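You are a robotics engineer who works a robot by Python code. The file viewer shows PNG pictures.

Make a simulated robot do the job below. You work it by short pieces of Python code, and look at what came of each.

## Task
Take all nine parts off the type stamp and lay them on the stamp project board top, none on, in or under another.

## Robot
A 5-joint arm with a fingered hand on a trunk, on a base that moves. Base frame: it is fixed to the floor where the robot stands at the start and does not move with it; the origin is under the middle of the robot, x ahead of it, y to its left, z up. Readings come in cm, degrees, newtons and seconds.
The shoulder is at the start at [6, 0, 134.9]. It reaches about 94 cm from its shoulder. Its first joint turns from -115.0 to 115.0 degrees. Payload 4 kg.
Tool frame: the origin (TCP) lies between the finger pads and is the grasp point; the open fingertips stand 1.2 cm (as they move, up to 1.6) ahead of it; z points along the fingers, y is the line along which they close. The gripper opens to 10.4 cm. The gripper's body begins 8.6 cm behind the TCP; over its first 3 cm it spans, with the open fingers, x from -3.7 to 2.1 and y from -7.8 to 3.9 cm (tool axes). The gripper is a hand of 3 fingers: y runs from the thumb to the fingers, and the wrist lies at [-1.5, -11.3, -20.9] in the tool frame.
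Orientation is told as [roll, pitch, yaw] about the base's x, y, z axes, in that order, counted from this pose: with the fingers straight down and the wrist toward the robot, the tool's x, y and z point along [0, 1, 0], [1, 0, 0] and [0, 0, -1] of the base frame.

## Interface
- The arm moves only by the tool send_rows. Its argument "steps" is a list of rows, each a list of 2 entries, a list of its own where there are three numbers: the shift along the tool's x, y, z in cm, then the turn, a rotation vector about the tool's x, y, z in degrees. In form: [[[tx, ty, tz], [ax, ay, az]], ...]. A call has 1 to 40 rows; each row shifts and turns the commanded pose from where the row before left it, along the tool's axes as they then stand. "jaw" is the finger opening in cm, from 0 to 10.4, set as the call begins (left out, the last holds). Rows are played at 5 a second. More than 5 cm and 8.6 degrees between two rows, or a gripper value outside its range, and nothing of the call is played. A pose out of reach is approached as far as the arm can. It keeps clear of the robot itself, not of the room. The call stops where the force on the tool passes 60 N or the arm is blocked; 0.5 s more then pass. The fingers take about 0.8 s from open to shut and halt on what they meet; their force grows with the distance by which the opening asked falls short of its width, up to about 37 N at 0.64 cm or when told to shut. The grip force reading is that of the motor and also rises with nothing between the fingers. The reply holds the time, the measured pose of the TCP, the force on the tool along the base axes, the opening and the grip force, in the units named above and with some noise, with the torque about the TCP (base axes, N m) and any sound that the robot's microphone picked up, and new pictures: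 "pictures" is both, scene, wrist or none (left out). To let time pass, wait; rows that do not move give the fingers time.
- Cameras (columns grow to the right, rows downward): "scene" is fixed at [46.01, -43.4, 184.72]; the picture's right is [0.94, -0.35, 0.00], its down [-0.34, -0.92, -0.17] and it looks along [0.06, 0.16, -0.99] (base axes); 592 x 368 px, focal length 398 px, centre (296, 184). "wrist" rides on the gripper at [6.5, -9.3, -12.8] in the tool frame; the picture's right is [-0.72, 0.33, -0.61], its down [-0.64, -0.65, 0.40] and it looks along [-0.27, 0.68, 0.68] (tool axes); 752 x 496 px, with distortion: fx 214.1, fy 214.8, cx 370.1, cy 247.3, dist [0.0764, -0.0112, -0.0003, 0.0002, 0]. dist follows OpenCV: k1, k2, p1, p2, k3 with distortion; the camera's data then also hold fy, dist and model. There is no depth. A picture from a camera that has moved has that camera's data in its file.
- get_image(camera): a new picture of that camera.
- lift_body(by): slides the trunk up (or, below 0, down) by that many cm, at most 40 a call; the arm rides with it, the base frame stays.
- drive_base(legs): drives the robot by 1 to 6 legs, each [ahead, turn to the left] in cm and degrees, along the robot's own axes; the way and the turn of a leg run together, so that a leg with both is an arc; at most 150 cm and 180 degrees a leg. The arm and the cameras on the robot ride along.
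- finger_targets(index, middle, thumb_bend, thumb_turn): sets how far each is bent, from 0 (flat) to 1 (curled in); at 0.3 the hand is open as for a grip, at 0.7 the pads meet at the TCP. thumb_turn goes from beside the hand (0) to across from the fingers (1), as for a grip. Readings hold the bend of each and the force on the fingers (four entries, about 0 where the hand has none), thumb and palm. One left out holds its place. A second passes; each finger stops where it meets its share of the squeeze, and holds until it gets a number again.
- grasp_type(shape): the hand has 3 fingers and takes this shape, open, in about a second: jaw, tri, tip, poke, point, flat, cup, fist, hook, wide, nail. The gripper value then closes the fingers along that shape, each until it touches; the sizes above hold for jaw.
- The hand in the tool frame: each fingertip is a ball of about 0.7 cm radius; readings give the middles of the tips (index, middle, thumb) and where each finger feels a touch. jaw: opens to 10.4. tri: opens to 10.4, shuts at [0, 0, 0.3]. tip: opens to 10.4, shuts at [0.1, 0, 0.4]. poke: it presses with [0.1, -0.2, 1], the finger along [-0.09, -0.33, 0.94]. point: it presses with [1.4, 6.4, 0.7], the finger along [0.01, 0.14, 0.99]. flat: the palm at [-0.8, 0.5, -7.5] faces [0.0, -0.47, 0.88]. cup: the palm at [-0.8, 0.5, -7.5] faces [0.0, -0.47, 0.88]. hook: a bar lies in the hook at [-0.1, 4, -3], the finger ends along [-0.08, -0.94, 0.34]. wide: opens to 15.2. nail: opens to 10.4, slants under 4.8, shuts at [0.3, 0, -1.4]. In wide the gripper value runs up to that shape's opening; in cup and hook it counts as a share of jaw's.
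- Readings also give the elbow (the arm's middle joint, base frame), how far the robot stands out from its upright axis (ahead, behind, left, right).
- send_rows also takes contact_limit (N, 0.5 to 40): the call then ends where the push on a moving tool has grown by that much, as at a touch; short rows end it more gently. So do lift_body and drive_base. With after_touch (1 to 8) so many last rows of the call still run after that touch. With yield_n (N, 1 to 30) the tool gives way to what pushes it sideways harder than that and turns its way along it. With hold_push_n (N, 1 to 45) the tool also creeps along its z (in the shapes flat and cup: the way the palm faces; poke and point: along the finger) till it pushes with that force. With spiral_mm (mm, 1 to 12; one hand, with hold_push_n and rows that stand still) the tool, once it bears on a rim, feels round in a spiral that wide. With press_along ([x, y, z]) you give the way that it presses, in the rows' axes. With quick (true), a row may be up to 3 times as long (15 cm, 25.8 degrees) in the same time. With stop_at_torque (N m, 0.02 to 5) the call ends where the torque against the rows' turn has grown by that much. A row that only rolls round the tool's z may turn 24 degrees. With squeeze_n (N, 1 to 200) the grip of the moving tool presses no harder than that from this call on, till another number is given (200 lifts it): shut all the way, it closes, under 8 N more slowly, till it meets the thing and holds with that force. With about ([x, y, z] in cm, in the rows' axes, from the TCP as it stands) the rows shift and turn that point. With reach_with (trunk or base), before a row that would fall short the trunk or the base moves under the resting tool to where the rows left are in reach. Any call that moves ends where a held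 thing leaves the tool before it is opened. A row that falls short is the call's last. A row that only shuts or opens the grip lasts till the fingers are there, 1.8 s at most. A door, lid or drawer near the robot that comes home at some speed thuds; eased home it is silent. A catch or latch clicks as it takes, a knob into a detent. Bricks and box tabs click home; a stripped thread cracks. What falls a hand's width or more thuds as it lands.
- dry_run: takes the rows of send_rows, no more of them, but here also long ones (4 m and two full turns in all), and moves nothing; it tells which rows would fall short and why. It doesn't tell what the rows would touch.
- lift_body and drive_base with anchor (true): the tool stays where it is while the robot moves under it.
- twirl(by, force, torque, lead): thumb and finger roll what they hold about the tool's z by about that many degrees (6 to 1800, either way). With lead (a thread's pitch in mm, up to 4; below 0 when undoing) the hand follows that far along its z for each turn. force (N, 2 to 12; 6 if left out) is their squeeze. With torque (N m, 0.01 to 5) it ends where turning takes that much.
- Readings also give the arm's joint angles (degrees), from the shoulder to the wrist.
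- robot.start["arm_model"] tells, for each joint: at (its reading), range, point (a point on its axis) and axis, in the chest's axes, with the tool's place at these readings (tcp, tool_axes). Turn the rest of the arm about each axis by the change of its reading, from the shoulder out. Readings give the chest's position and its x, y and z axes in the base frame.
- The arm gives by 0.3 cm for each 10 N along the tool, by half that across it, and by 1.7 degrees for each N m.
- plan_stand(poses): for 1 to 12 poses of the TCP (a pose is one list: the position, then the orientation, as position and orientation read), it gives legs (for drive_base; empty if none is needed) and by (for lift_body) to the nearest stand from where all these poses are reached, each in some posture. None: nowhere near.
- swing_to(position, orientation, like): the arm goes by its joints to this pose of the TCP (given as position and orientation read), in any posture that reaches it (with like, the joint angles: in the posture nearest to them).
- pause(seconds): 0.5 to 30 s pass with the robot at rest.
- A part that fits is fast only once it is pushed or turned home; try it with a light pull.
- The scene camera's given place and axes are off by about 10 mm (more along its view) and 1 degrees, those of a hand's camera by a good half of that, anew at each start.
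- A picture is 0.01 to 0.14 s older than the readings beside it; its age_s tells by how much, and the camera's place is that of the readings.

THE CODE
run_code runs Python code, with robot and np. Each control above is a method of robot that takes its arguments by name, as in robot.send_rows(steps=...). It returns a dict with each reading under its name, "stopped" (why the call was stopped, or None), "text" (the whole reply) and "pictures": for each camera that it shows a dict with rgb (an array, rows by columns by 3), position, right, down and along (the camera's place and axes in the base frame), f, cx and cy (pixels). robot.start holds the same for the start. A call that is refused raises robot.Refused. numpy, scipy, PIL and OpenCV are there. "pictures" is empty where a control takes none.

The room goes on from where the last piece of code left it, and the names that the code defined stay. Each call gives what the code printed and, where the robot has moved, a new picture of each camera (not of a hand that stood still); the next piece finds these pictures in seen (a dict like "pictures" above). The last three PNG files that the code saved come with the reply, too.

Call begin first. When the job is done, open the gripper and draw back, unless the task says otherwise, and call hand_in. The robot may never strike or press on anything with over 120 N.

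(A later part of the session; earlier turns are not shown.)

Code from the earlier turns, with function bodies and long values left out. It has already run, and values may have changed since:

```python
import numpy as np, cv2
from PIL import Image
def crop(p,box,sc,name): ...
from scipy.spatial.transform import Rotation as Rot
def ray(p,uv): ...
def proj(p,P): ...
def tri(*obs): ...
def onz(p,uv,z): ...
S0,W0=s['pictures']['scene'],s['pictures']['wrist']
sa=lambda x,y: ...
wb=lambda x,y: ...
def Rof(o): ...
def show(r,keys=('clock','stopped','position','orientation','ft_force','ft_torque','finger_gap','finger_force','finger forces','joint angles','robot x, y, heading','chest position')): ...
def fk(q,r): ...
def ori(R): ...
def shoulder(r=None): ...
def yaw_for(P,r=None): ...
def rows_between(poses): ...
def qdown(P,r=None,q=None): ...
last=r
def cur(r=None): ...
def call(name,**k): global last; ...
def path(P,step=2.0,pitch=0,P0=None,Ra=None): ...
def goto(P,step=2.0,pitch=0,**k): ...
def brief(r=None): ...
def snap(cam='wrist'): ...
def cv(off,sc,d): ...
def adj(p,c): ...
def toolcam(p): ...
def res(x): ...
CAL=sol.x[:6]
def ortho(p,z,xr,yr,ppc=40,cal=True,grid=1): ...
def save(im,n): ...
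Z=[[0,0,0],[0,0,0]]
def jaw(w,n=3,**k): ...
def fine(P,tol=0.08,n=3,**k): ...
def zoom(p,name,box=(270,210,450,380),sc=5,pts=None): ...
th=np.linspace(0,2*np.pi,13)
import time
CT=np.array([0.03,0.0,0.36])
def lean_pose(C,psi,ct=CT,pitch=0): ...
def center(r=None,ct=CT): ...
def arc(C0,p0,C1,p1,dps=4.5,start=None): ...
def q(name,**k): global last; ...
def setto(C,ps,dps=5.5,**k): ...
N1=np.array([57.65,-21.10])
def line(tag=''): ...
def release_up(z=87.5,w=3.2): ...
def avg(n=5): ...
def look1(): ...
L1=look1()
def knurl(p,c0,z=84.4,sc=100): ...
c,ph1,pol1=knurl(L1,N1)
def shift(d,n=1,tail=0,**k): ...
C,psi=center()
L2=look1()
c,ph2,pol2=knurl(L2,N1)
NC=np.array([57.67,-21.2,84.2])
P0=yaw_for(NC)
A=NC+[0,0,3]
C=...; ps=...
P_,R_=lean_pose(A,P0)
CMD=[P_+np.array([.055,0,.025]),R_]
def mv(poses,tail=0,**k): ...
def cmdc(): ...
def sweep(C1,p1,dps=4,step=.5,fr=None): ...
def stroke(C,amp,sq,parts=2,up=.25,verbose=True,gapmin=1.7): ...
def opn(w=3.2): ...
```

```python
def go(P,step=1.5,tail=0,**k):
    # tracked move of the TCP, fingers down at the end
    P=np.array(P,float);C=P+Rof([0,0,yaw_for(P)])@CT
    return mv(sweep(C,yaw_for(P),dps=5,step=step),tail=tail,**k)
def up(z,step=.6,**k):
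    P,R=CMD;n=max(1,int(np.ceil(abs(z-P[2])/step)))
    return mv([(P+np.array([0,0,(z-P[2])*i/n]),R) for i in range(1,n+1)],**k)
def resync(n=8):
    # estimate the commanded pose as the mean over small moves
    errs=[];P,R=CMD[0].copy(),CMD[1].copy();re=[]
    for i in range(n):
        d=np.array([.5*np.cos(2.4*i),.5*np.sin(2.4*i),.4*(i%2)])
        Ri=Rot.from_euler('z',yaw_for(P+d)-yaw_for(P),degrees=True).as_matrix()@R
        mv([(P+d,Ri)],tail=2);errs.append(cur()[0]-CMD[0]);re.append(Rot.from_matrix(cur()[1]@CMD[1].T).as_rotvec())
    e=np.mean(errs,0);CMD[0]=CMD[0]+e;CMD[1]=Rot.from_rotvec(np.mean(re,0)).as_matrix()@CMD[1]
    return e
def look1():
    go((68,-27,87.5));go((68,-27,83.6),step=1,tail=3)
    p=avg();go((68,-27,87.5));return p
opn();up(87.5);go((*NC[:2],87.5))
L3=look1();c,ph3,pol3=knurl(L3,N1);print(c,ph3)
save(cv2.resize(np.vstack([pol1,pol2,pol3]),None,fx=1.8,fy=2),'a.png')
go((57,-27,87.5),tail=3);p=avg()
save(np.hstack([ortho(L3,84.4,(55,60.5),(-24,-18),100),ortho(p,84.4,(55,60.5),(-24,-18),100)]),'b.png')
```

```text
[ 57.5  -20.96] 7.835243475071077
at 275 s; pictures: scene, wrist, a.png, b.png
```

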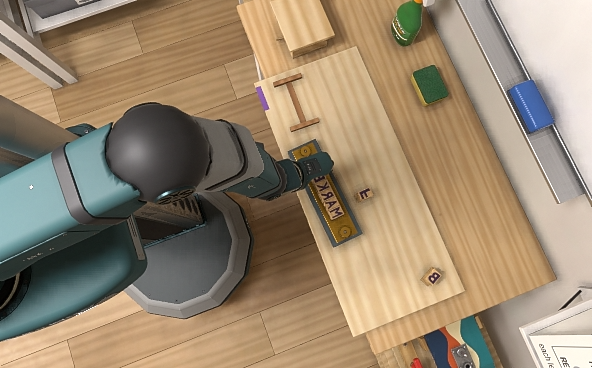

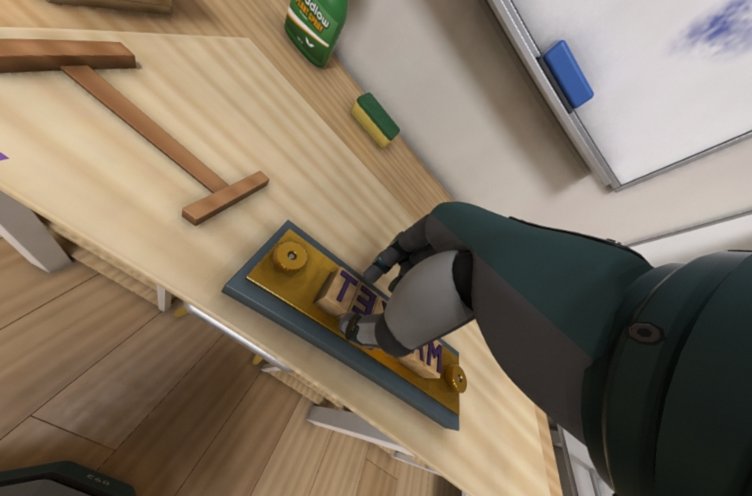

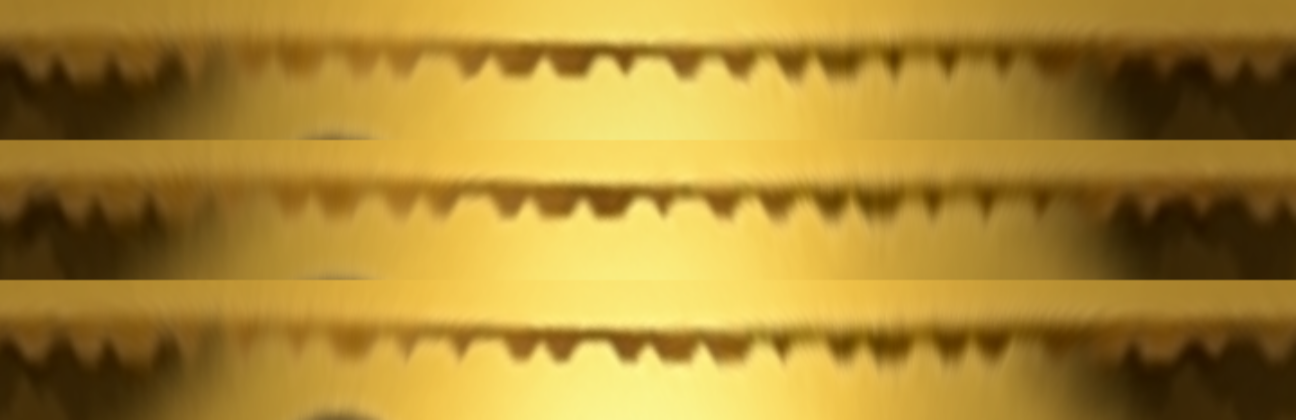

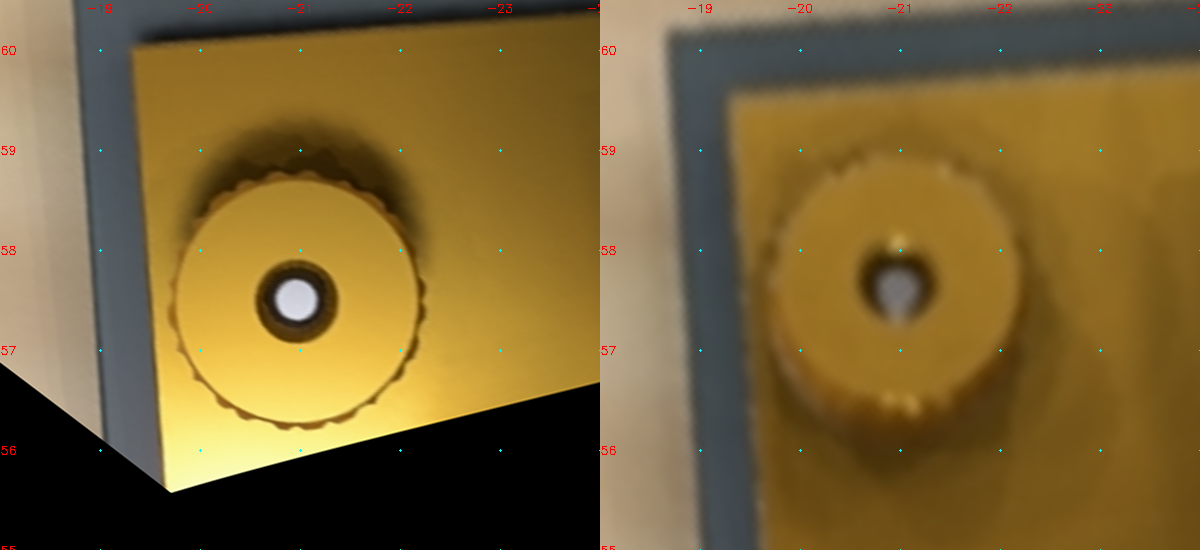

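```python
print(resync())
NC=np.array([57.6,-21.05,84.27]);P0=yaw_for(NC)
go((*NC[:2],87.5));mv(sweep(NC+[0,0,.3],P0),tail=2);line();G0=avg()
for i in range(6):
    if not stroke(NC,32,6,parts=1,gapmin=1.5):break
    opn()
mv(sweep(NC+[0,0,.3],P0,dps=5),tail=2);G1=avg()
ring=lambda c,z,r=1.22:[[c[0]+r*np.cos(t),c[1]+r*np.sin(t),z] for t in th]
save(np.hstack([zoom(p,None,box=(325,260,405,335),sc=8,pts=ring(NC,84.4)) for p in (G0,G1)]),'a.png')
```

```text
[ 0.09 -0.14 -0.08]
 t284.2 C[ 57.62 -21.11  84.64] psi8.1 F[0.58, 0.2, 0.26] T[-0.02, -0.01, 0.02] gap3.24 ff[0.0, 0.1, 0.0] touchNone 
shut t288.3 C[ 57.65 -20.92  84.31] psi-23.8 F[0.19, -0.18, 0.15] T[-0.01, -0.02, -0.01] gap2.1 ff[5.4, 0.0, 5.0] touch[[-0.02, 1.1, 0.45], None, [-0.03, -1.31, 0.35]] 
   t292.8 C[ 57.69 -21.    84.32] psi40.2 F[2.79, -1.7, 0.99] T[0.0, -0.02, -0.02] gap2.27 ff[5.7, 0.0, 4.6] touch[[0.07, 1.3, 0.38], None, [0.09, -1.33, 0.24]] 
shut t299.3 C[ 57.6  -21.03  84.38] psi-23.9 F[-0.2, 0.09, 0.3] T[-0.03, -0.04, 0.0] gap2.15 ff[5.7, 0.0, 6.1] touch[[-0.03, 1.34, 0.45], None, [-0.02, -1.32, 0.28]] 
   t303.8 C[ 57.55 -21.    84.37] psi40.3 F[0.82, -0.79, -0.02] T[0.03, 0.01, -0.03] gap2.11 ff[5.9, 0.0, 5.4] touch[[-0.02, 1.28, 0.41], None, [-0.11, -1.2, 0.21]] 
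shut t310.9 C[ 57.59 -20.87  84.29] psi-23.9 F[0.48, -0.61, 0.1] T[0.0, -0.01, -0.02] gap2.02 ff[6.4, 0.1, 4.7] touch[[0.12, 1.31, 0.55], None, [0.03, -1.36, 0.27]] 
   t315.5 C[ 57.44 -20.83  84.42] psi40.3 F[0.87, 0.45, 0.44] T[0.02, 0.0, -0.02] gap1.81 ff[3.6, 0.0, 2.9] touch[[-0.03, 1.12, 0.5], None, [-0.01, -1.3, 0.39]] 
shut t321.7 C[ 57.68 -20.88  84.39] psi-23.6 F[0.98, -0.2, 0.24] T[0.01, -0.01, 0.04] gap1.81 ff[6.9, 0.0, 5.1] touch[[-0.05, 1.26, 0.34], None, [0.02, -1.33, 0.28]] 
   t326.2 C[ 57.51 -20.77  84.35] psi40.1 F[0.08, 0.12, 0.26] T[0.0, 0.03, 0.02] gap1.85 ff[5.8, 0.0, 5.9] touch[[-0.04, 1.18, 0.39], None, [-0.15, -1.34, 0.29]] 
shut t332.8 C[ 57.72 -20.79  84.39] psi-23.5 F[1.53, -0.46, 0.03] T[-0.03, -0.03, -0.01] gap1.71 ff[4.3, 0.1, 2.3] touch[[-0.06, 1.24, 0.48], None, [-0.11, -1.3, 0.3]] 
   t337.4 C[ 57.5  -20.79  84.48] psi40.4 F[-0.29, 0.37, 0.09] T[0.0, 0.01, 0.0] gap1.76 ff[3.4, 0.0, 3.3] touch[[-0.01, 1.29, 0.55], None, [0.01, -1.34, 0.33]] 
shut t343.3 C[ 57.51 -20.64  84.24] psi-23.7 F[1.91, -0.64, 0.85] T[-0.02, -0.05, -0.02] gap1.76 ff[9.4, 0.0, 5.2] touch[[-0.1, 1.38, 0.61], None, [-0.05, -1.22, 0.33]] 
   t347.8 C[ 57.5  -20.78  84.32] psi40.0 F[-0.62, 0.97, 0.28] T[0.02, 0.0, -0.04] gap1.8 ff[3.3, 0.1, 4.1] touch[[-0.12, 1.19, 0.51], None, [-0.14, -1.27, 0.36]]
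at 351 s; pictures: scene, wrist, a.png
```

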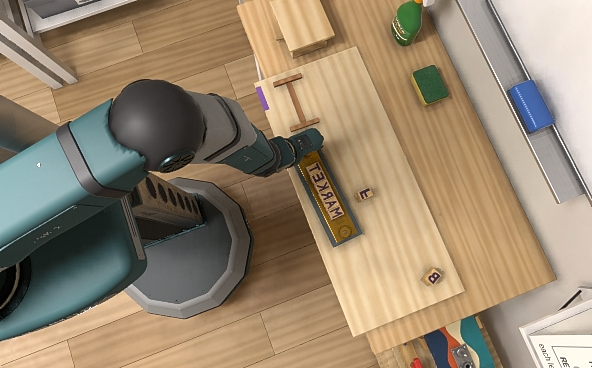

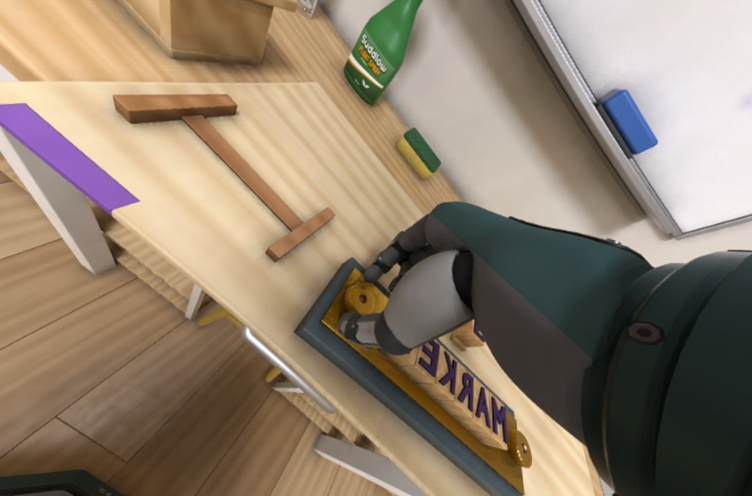

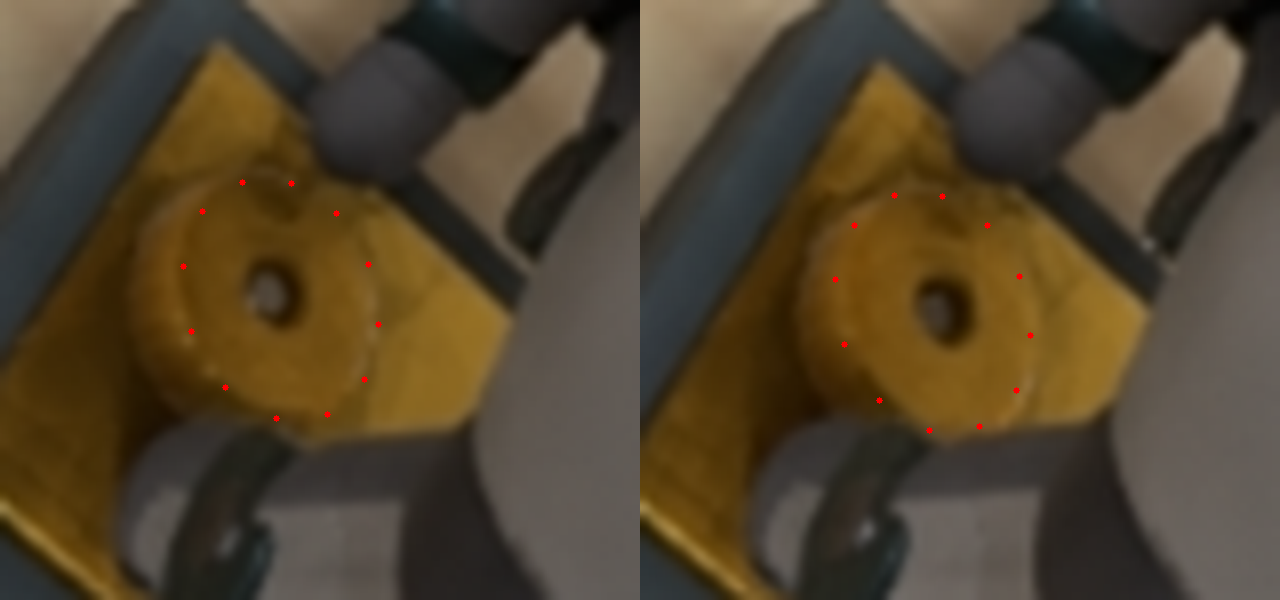

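```python
def hole(p,c,z,sc=50,rad=0.9,dbg=None):
    im=ortho(p,z,(c[0]-1.6,c[0]+1.6),(c[1]-1.6,c[1]+1.6),sc,grid=0)
    f=cv2.GaussianBlur(im.astype(np.float32),(0,0),1.5);y=f[...,0]-f[...,2]
    n=im.shape[0];yy,xx=np.mgrid[-n//4:n//4+1,-n//4:n//4+1];rr=np.hypot(xx,yy)/sc
    k=((rr>.45)&(rr<.75)).astype(np.float32);k/=k.sum();k2=(rr<.36).astype(np.float32);k2/=k2.sum()
    sco=cv2.filter2D(y,-1,k-k2)
    V,U=np.mgrid[:n,:n];sco[np.hypot(U-n/2,V-n/2)>rad*sc]=-1e9
    v,u=np.unravel_index(sco.argmax(),sco.shape)
    X=np.array([c[0]+1.6-(v+.5)/sc,c[1]+1.6-(u+.5)/sc,z])
    if dbg is not None:
        cv2.circle(im,(int(u),int(v)),int(.4*sc),(255,0,0),1);dbg.append(im)
    pa=adj(p,CAL)
    return pa,proj(pa,X)[0],sco.max()
dbg=[];obs=[];errs=[]
U=NC+[0,0,.3]
for a in (-32,32,-32,32,0):
    mv(sweep(U,P0+a,dps=5),tail=2);errs.append(cur()[0]-CMD[0]);h=hole(avg(3),NC,84.6,dbg=dbg);obs.append(h[:2]);print(a,h[2],errs[-1],h[0]['position'])
print(tri(*obs[:2]),tri(*obs[2:4]),tri(*obs))
print(last['robot x, y, heading'])
save(cv2.resize(np.hstack(dbg),None,fx=1.6,fy=1.6),'a.png')
```

```text
-32 50.769184 [-0.2   0.16  0.2 ] [ 49.08 -17.25  99.9 ]
32 53.405155 [-0.1   0.29  0.07] [ 42.95 -17.69  94.47]
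-32 52.45394 [0.   0.29 0.24] [ 49.14 -17.13  99.96]
32 55.588398 [-0.19  0.39  0.19] [ 42.89 -17.59  94.39]
0 52.410706 [-0.07  0.27  0.06] [ 47.61 -15.71  98.53]
(array([ 57.11, -20.84,  85.04]), array([0.01, 0.01])) (array([ 57.32, -20.89,  84.62]), array([0., 0.])) (array([ 57.22, -20.89,  84.86]), array([0.02, 0.09, 0.06, 0.15, 0.15]))
[3.74, -24.67, -90.6]
at 365 s; pictures: scene, wrist, a.png
```

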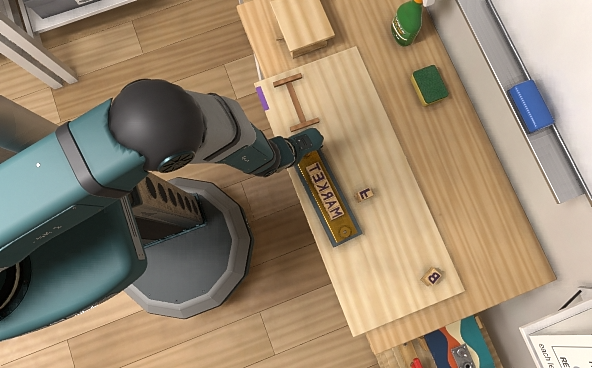

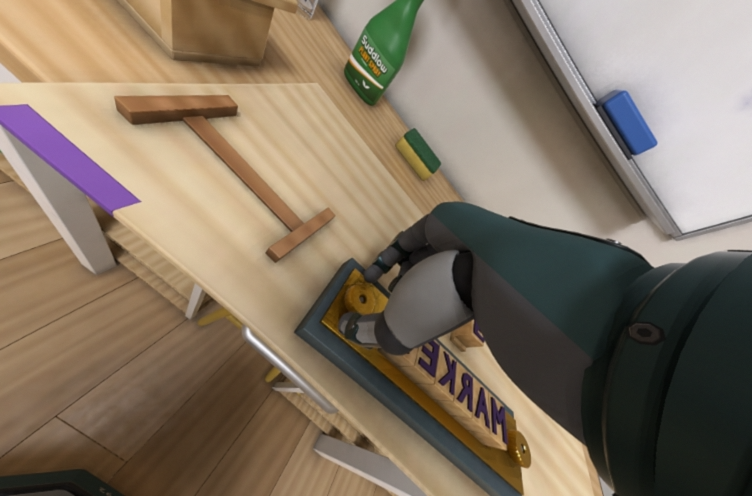

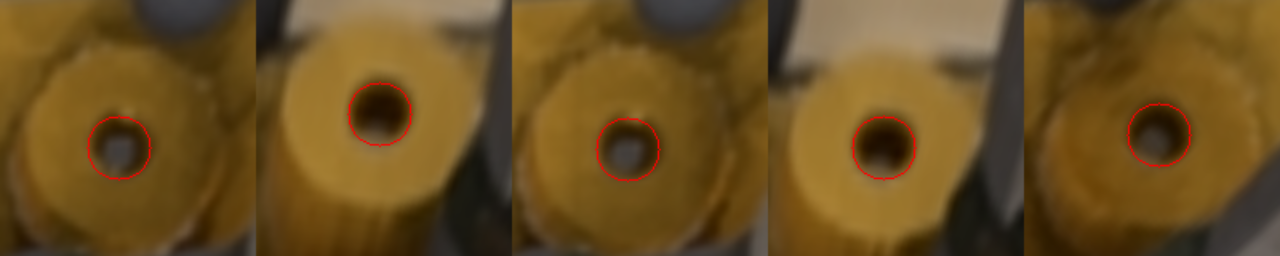

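```python
CMD[0]=CMD[0]+np.mean(errs,0)
NT=np.array([57.3,-20.88,84.75])   # nut top estimate
def fz(): return last.get('mean force',last['ft_force'])[2]
def drift(g=.3):
    if max(last['finger forces'])<.4:
        e=cur()[0]-CMD[0];CMD[0]=CMD[0]+g*e
        CMD[1]=Rot.from_rotvec(g*Rot.from_matrix(cur()[1]@CMD[1].T).as_rotvec()).as_matrix()@CMD[1]
def cycle(NT,amp=32,sq=6,depth=.5,pull=True,zmin=84.27,dbg=None):
    C=NT-[0,0,depth];C[2]=max(C[2],zmin);p0=yaw_for(C)
    U=C+[0,0,max(0,84.5-C[2])]
    mv(sweep(U,cmdc()[1])+sweep(U,p0-amp,dps=5,fr=(U,cmdc()[1]))+sweep(C,p0-amp,fr=(U,p0-amp)),tail=2)
    if last['stopped']: line('ret');return 'stop'
    drift();h1=hole(snap(),NT,NT[2],dbg=dbg)
    mv([],tail=4,jaw=0,squeeze_n=sq);g0=last['finger_gap'];F0=last.get('mean force')
    if g0<1.4 or last['stopped']: line('bad grip');return 'stop'
    E=C+[0,0,.03]
    mv(sweep(E,p0+amp,dps=3.6),tail=2);T=last['ft_torque'][2];F1=last.get('mean force');g1=last['finger_gap']
    if g1<1.4 or last['stopped']: line('lost');return 'stop'
    pl=[]
    if pull:
        z0=center()[0][2]
        for k in (1,2,3,4):
            mv(sweep(E+[0,0,.1+.15*k],p0+amp,step=.1),tail=3);pl.append((round(center()[0][2]-z0,2),round(fz()-F1[2],1)))
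            if fz()<-1.3 or last['finger_gap']<1.4 or last['stopped']:break
        else:
            line('FREE?');print(pl);return 'free'
        if last['finger_gap']<1.4 or last['stopped']: line('lost in pull');return 'stop'
        mv(sweep(E,p0+amp,step=.15))
    mv([],tail=3,jaw=3.2);drift();h2=hole(snap(),NT,NT[2],dbg=dbg)
    X,e=tri(h1[:2],h2[:2])
    if min(h1[2],h2[2])>25 and np.linalg.norm(X-NT)<1: NT+=.35*(X-NT)
    print(f"t{last['clock']} gap{g0},{g1} F{F0}{F1} T{T} pull{[(float(a),float(b)) for a,b in pl]} X{X} NT{NT} sc{h1[2]:.0f},{h2[2]:.0f}")
    return 'ok'
dbg=[]
for i in range(6):
    st=cycle(NT,dbg=dbg)
    if st!='ok':break
if dbg: save(np.vstack([np.hstack(dbg[0::2][:len(dbg)//2]),np.hstack(dbg[1::2])]),'a.png')
```

```text
t376.5 gap2.36,2.19 F[-0.4, 0.33, 1.09][-3.02, 0.72, 0.29] T-0.03 pull[(0.14, -4.3)] X[ 57.17 -20.85  84.89] NT[ 57.26 -20.87  84.8 ] sc54,53
t389.8 gap2.2,2.4 F[0.34, 0.06, 0.11][-1.21, 0.51, -0.06] T-0.01 pull[(0.11, -1.9)] X[ 57.19 -21.    84.86] NT[ 57.23 -20.91  84.82] sc54,53
t402.9 gap2.49,2.44 F[0.69, -0.22, 0.76][-1.34, 0.15, -0.03] T-0.03 pull[(0.19, -3.2)] X[ 57.07 -20.94  84.91] NT[ 57.18 -20.92  84.85] sc51,48
t416.6 gap2.1,1.92 F[0.95, -0.47, 0.2][1.17, -1.22, 1.66] T-0.03 pull[(0.16, -3.7)] X[ 57.12 -20.87  84.96] NT[ 57.16 -20.9   84.89] sc55,49
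t430.9 gap2.29,2.06 F[0.51, -0.64, 0.28][0.02, -1.77, 1.1] T0.0 pull[(0.3, -3.2)] X[ 57.28 -20.92  84.76] NT[ 57.2  -20.91  84.84] sc53,50
t444.5 gap2.53,2.38 F[-0.09, 0.05, 0.23][-2.02, 0.21, 0.05] T-0.03 pull[(0.22, -3.3)] X[ 57.24 -20.86  84.84] NT[ 57.21 -20.89  84.84] sc55,45
at 445 s; pictures: scene, wrist, a.png
```

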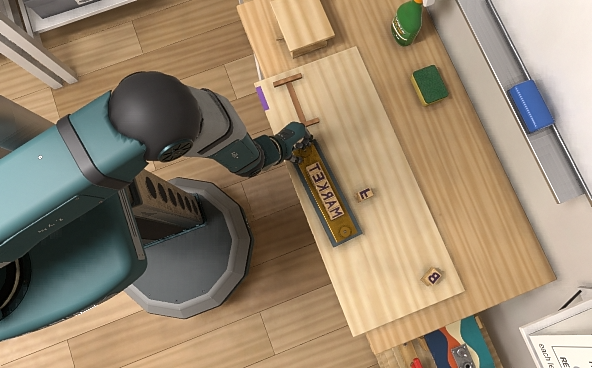

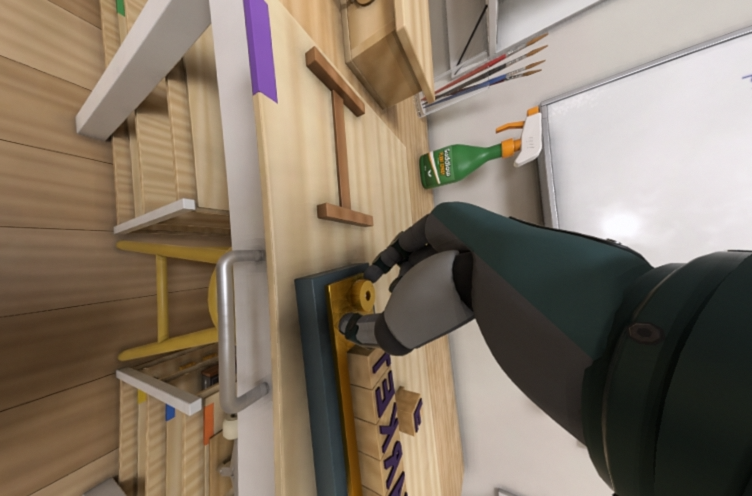

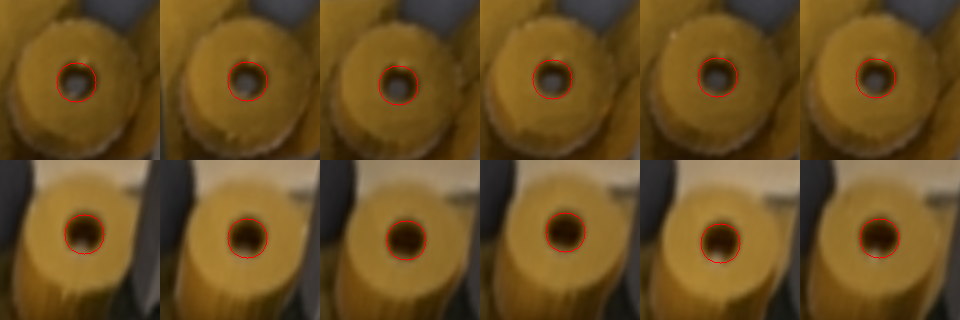

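```python
def run(NT,n,**k):
    t0=time.time();dbg=[]
    for i in range(n):
        st=cycle(NT,dbg=dbg,**k)
        if st!='ok':break
    m=len(dbg)//2
    if m:
        idx=list(range(m))[-8:]
        save(np.vstack([np.hstack([dbg[2*i] for i in idx]),np.hstack([dbg[2*i+1] for i in idx])]),'a.png')
    print(st,'wall',round(time.time()-t0));return st
run(NT,12,amp=34)
zoom(snap(),'b.png',box=(310,250,410,350),sc=8)
```

```text
t458.0 gap2.48,2.25 F[-0.07, 0.23, 0.12][1.74, -2.38, 0.03] T-0.04 pull[(0.14, -3.1)] X[ 57.14 -20.83  84.96] NT[ 57.19 -20.87  84.88] sc58,42
t471.9 gap2.27,2.23 F[0.63, -0.37, 0.06][2.28, -2.5, 0.62] T-0.03 pull[(-0.04, -2.7)] X[ 57.2  -20.91  84.92] NT[ 57.19 -20.89  84.9 ] sc56,46
t486.0 gap2.27,2.35 F[0.53, -0.49, 0.16][0.52, -1.89, 1.66] T-0.03 pull[(0.16, -3.9)] X[ 57.1  -20.92  85.  ] NT[ 57.16 -20.9   84.93] sc60,40
t500.2 gap2.19,2.04 F[0.11, 0.05, 0.23][-0.64, -1.01, 0.04] T-0.04 pull[(0.14, -3.1)] X[ 57.14 -20.8   84.95] NT[ 57.15 -20.86  84.94] sc54,46
t513.9 gap2.36,2.3 F[0.3, -0.27, -0.02][-1.26, 0.26, -0.09] T-0.01 pull[(0.27, -2.1)] X[ 57.06 -20.83  85.05] NT[ 57.12 -20.85  84.98] sc52,41
t528.0 gap2.41,2.2 F[0.17, -0.26, 0.27][-0.37, 0.29, 0.53] T0.02 pull[(0.14, -2.5)] X[ 56.82 -20.79  85.37] NT[ 57.01 -20.83  85.12] sc57,41
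FREE? t543.6 C[ 57.07 -20.64  85.39] psi42.5 F[1.95, 0.64, 1.12] T[0.07, 0.0, 0.01] gap1.4 ff[2.5, 0.0, 1.7] touch[[0.21, 1.49, 1.08], None, [0.2, -0.95, 1.08]] 
[(np.float64(0.21), -1.8), (np.float64(0.32), -0.6), (np.float64(0.66), 1.1), (np.float64(0.74), 0.6)]
free wall 267
at 544 s; pictures: scene, wrist, a.png, b.png
```

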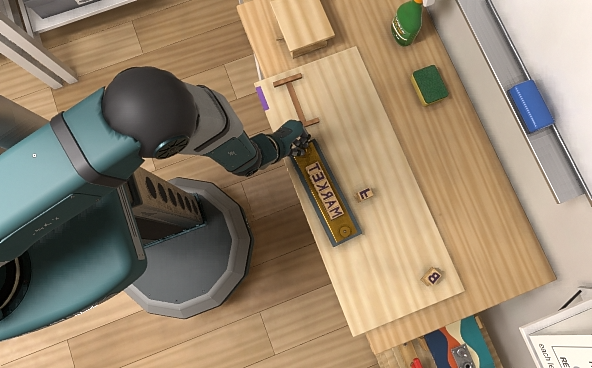

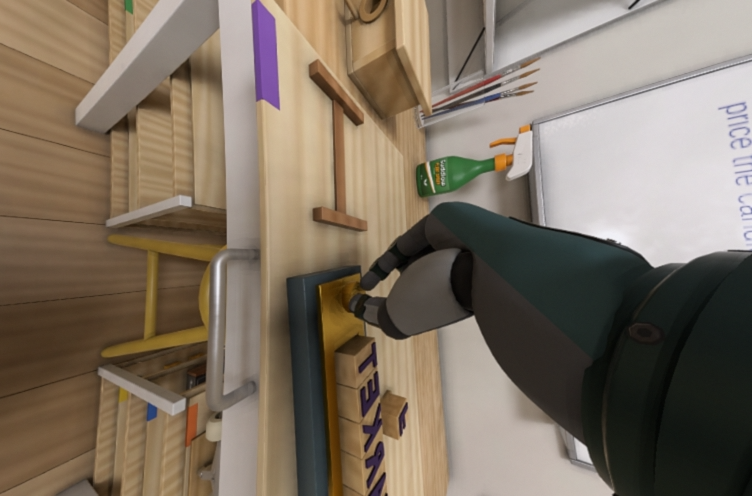

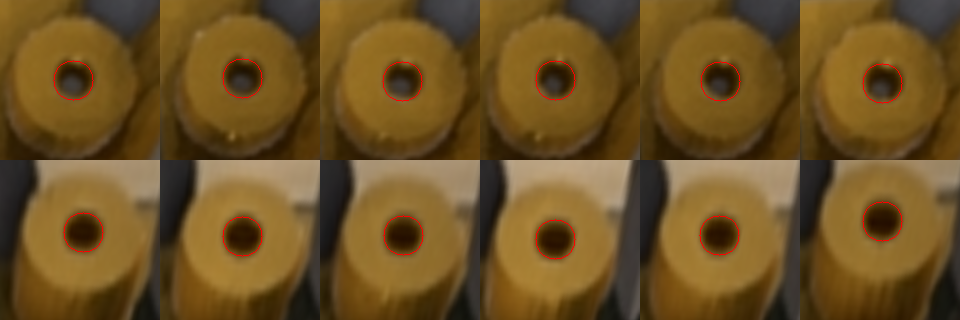

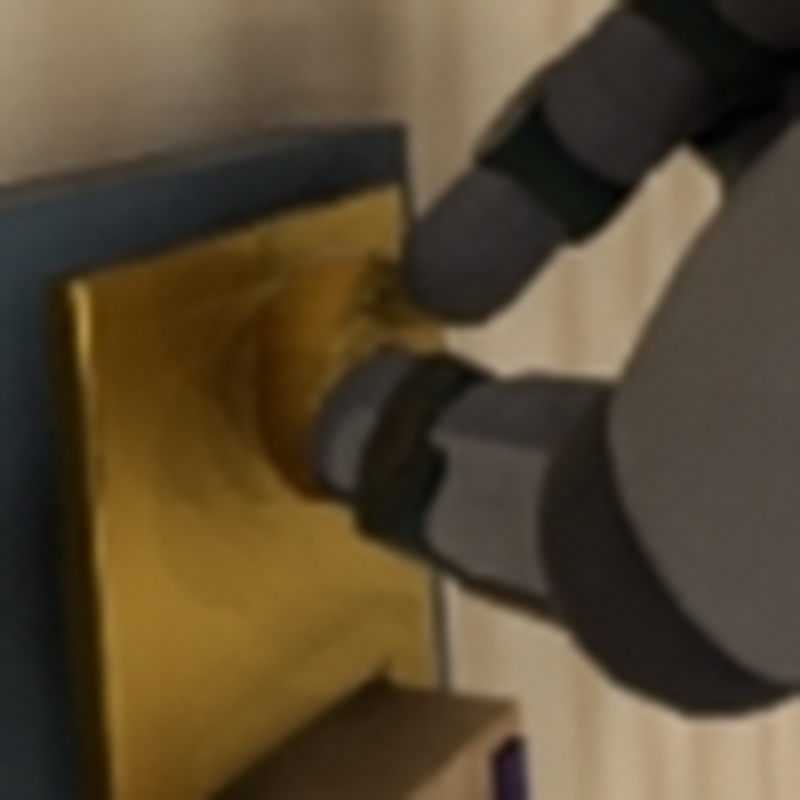

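```python
mv([],tail=3,jaw=3.2);line()
NT[:]=[57.3,-20.85,84.7]
def cycle(NT,amp=34,sq=6,depth=.55,pull=True,zmin=84.25,dbg=None,rise=.015,look=True):
    C=NT-[0,0,depth];C[2]=max(C[2],zmin);p0=yaw_for(C)
    U=C+[0,0,max(0,84.5-C[2])]
    c0,ps0=cmdc();mid=np.array([*U[:2],max(U[2],c0[2])])
    mv(sweep(U,p0-amp,dps=5.2)+(sweep(C,p0-amp,fr=(U,p0-amp)) if U[2]>C[2] else []),tail=2)
    if last['stopped']: line('ret');return 'stop'
    drift();X=None
    if look:
        pa,uv,sco=hole(snap(),NT,NT[2]+.1,dbg=dbg);X=onz(pa,uv,NT[2]+.1)
    mv([],tail=3,jaw=0,squeeze_n=sq);g0=last['finger_gap'];F0=last.get('mean force')
    if g0<1.5 or last['stopped']: line('bad grip');return 'stop'
    E=C+[0,0,.02]
    mv(sweep(E,p0+amp,dps=4.2),tail=2);T=last['ft_torque'][2];F1=last.get('mean force');g1=last['finger_gap'];tc=last.get('touch')
    if g1<1.5 or last['stopped']: line('lost');return 'stop'
    pl=[]
    if pull:
        z0=center()[0][2]
        for k in (1,2,3):
            mv(sweep(E+[0,0,.05+.17*k],p0+amp,step=.12),tail=2);pl.append((round(center()[0][2]-z0,2),round(fz(),1)))
            if fz()<-1.2 or fz()-F1[2]<-1.8 or last['finger_gap']<1.5 or last['stopped']:break
        else:
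            line('FREE?');print(pl);return 'free'
        if last['finger_gap']<1.5 or last['stopped']: line('lost in pull');return 'stop'
    mv(sweep(E,p0+amp,step=.2),tail=1,jaw=3.2)
    if look and sco>25 and np.linalg.norm((X-NT)[:2])<1: NT[:2]+=.3*(X-NT)[:2]
    NT[2]+=rise
    print(f"t{last['clock']} gap{g0},{g1} F{F0}{F1} T{T} tz{[t and t[2] for t in tc] if tc else None} pull{[(float(a),float(b)) for a,b in pl]} X{X} NT{NT}")
    return 'ok'
def run(NT,n,**k):
    t0=time.time();dbg=[]
    for i in range(n):
        st=cycle(NT,dbg=dbg,**k)
        if st!='ok':break
    if dbg: save(np.hstack(dbg[-8:]),'a.png')
    print(st,'wall',round(time.time()-t0));return st
run(NT,10)
zoom(snap(),'b.png',box=(310,250,410,350),sc=8)
```

```text
t545.0 C[ 57.07 -20.66  85.36] psi42.5 F[0.33, 0.15, 0.52] T[0.03, 0.01, 0.01] gap3.31 ff[0.0, 0.1, 0.1] touchNone 
t556.5 gap2.77,2.29 F[0.33, -0.28, 0.83][-1.24, -0.61, 0.31] T0.01 tz[0.53, None, 0.26] pull[(0.05, -1.3)] X[ 57.23 -20.92  84.8 ] NT[ 57.28 -20.87  84.72]
t567.7 gap2.72,2.34 F[-0.94, -0.46, 4.06][-2.09, 0.28, 3.2] T-0.01 tz[0.4, None, 0.64] pull[(0.03, -1.3)] X[ 57.23 -20.84  84.81] NT[ 57.26 -20.86  84.73]
t578.9 gap2.35,2.35 F[-0.42, -0.2, 4.19][-0.9, 0.69, 3.23] T-0.03 tz[0.43, None, 0.59] pull[(-0.02, -1.0)] X[ 57.14 -20.77  84.83] NT[ 57.23 -20.84  84.75]
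t590.2 gap2.26,2.12 F[0.53, 0.95, 5.16][-1.75, 0.28, 6.95] T-0.06 tz[0.42, None, 0.8] pull[(0.04, -0.0)] X[ 57.16 -20.75  84.84] NT[ 57.2  -20.81  84.76]
t601.0 gap2.22,2.15 F[-1.23, 0.53, 8.13][-7.17, 3.07, 10.2] T-0.05 tz[0.49, None, 0.85] pull[(0.21, 4.1)] X[ 57.22 -20.8   84.86] NT[ 57.21 -20.81  84.78]
t611.9 gap2.57,2.51 F[-0.44, -0.88, 8.85][-4.85, 1.95, 10.2] T-0.07 tz[0.89, None, 0.73] pull[(0.01, 4.4)] X[ 57.42 -20.78  84.88] NT[ 57.27 -20.8   84.79]
t622.4 gap2.79,2.75 F[2.91, 0.91, 7.28][-2.83, 2.45, 12.11] T-0.06 tz[0.88, None, 0.82] pull[(0.02, 5.4)] X[ 57.34 -20.85  84.89] NT[ 57.29 -20.81  84.81]
t633.7 gap3.29,2.64 F[-0.48, -1.37, 11.64][3.09, -0.89, 10.93] T-0.09 tz[0.85, None, 0.7] pull[(0.07, 7.0)] X[ 57.38 -20.88  84.91] NT[ 57.32 -20.83  84.82]
t644.6 gap2.38,2.17 F[-1.75, -1.5, 13.72][-3.81, 3.97, 12.2] T-0.04 tz[0.8, None, 0.7] pull[(-0.01, 8.4)] X[ 57.37 -20.88  84.92] NT[ 57.33 -20.85  84.84]
t655.4 gap2.67,2.58 F[4.23, 2.09, 11.77][-6.57, 4.63, 13.56] T-0.1 tz[0.92, None, 0.75] pull[(0.15, 6.2)] X[ 57.52 -21.14  84.94] NT[ 57.39 -20.94  84.85]
ok wall 366
at 655 s; pictures: scene, wrist, a.png, b.png
```

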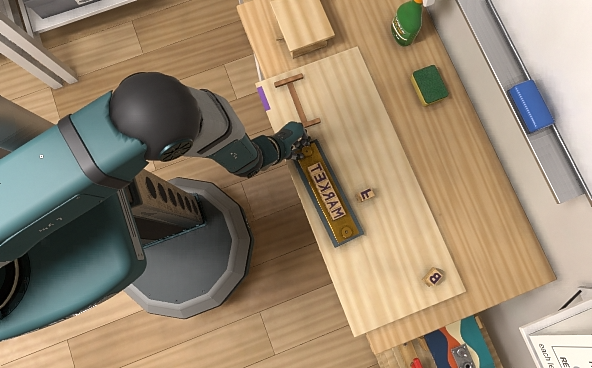

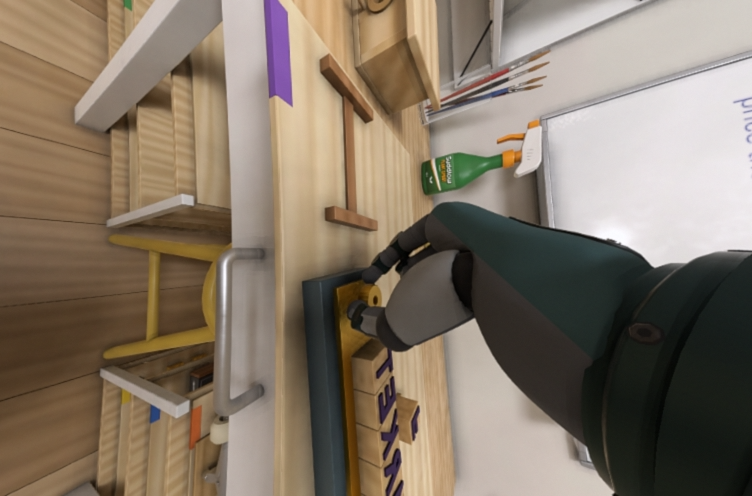

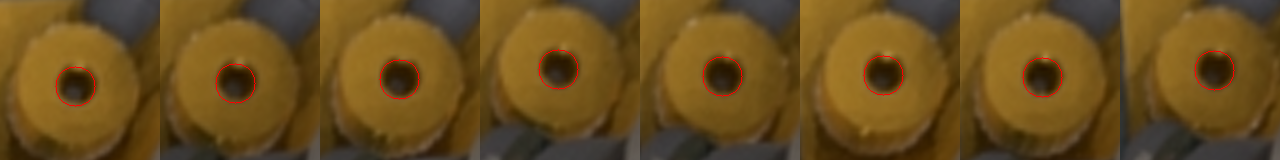

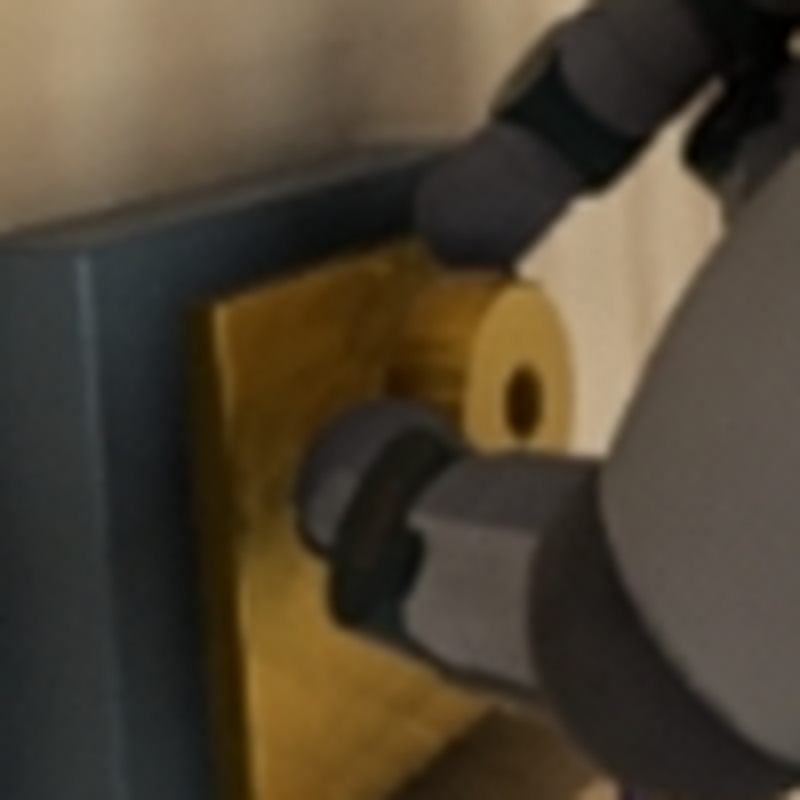

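```python
line()
up(CMD[0][2]+3,tail=2);line();print(cur()[0]-CMD[0],ori(cur()[1])-ori(CMD[1]))
CMD[:]=cur()
go((57,-27,89));print(resync())
go((57,-27,88.5),tail=3);pv=avg(3)
go((48,-50,96),step=2.5,tail=3)
Sx=snap('scene')
a=np.array(Image.fromarray(S0['rgb']).crop((240,30,480,345)).resize((720,945),Image.LANCZOS));b=np.array(Image.fromarray(Sx['rgb']).crop((240,30,480,345)).resize((720,945),Image.LANCZOS))
save(np.hstack([b,np.clip(128+2*(b.astype(int)-a),0,255).astype(np.uint8)]),'a.png')
save(ortho(pv,84.9,(53,62),(-26,-17),80),'b.png')
```

```text
t655.4 C[ 57.29 -20.63  84.05] psi42.2 F[-3.2, 4.2, 10.4] T[-0.03, 0.12, -0.07] gap3.04 ff[1.0, 0.0, 12.2] touch[[0.08, 2.18, 1.09], None, [0.11, -1.37, 0.79]] 
 t656.9 C[ 57.26 -20.77  86.67] psi42.3 F[0.01, 0.14, 0.16] T[0.02, -0.02, 0.0] gap3.18 ff[0.0, 0.0, 0.0] touchNone 
[-0.08  0.08 -0.64] [ 0.11 -0.1   0.03]
[ 0.07 -0.01 -0.  ]
at 669 s; pictures: scene, wrist, a.png, b.png
```

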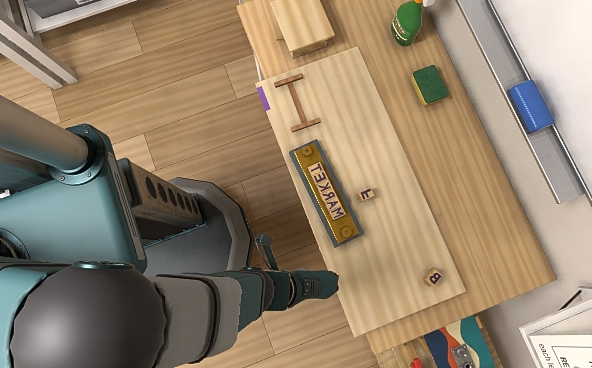

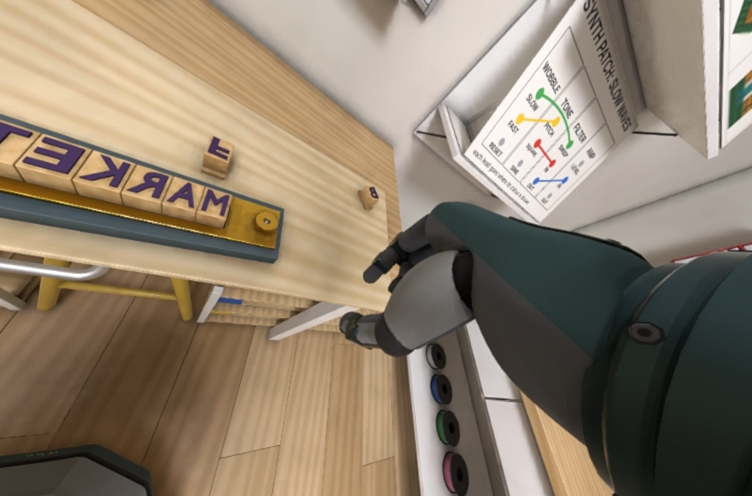

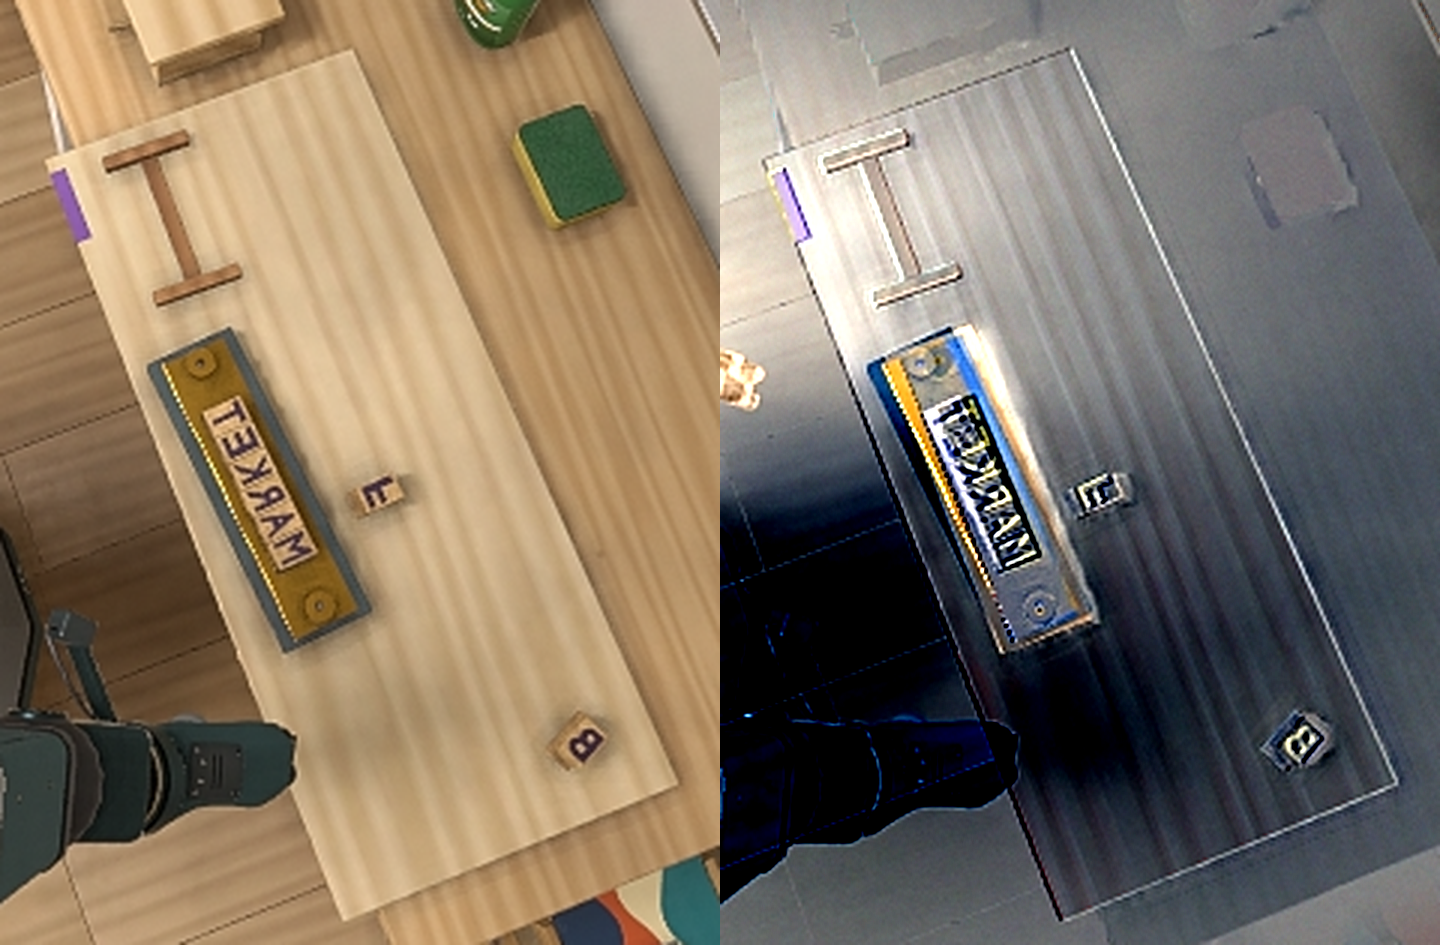

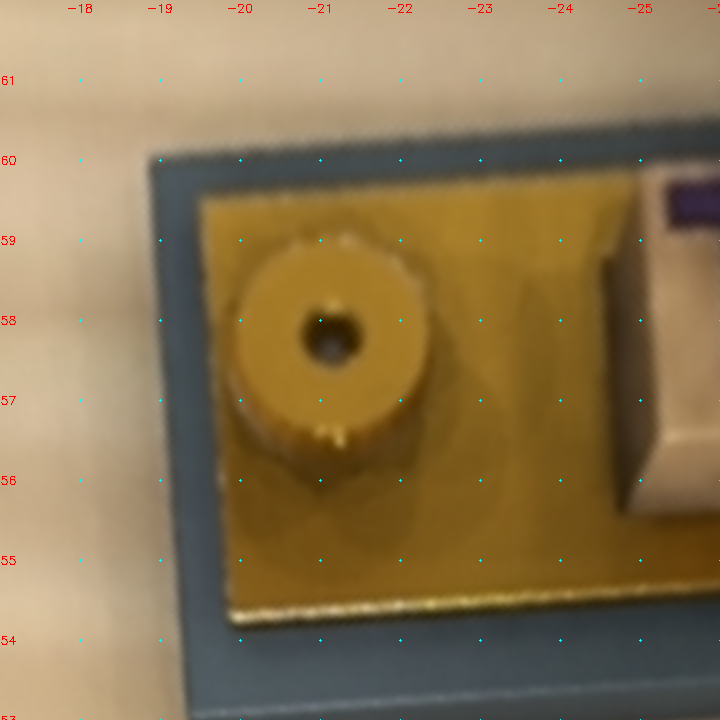

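```python
go((57,-27,89),step=2.5)
L4=look1()
def top(pl,c,z):
    hs=[hole(p,c,z) for p in pl];return tri(*[h[:2] for h in hs])
go((50,-27,87),tail=3);pw=avg(3)
print(top([L4,pv],[57.6,-21.1],85.0),top([L4,pw],[57.6,-21.1],85.0),top([L3,p],[57.5,-21],84.5))
save(np.hstack([ortho(x,83.3,(53,62),(-24,-18),70) for x in (L4,pv,pw)]),'a.png')
```

```text
(array([ 57.91, -21.19,  84.65]), array([0.03, 0.03])) (array([ 57.91, -21.19,  84.68]), array([0.03, 0.03])) (array([ 57.5 , -20.97,  84.62]), array([0., 0.]))
at 680 s; pictures: scene, wrist, a.png
```

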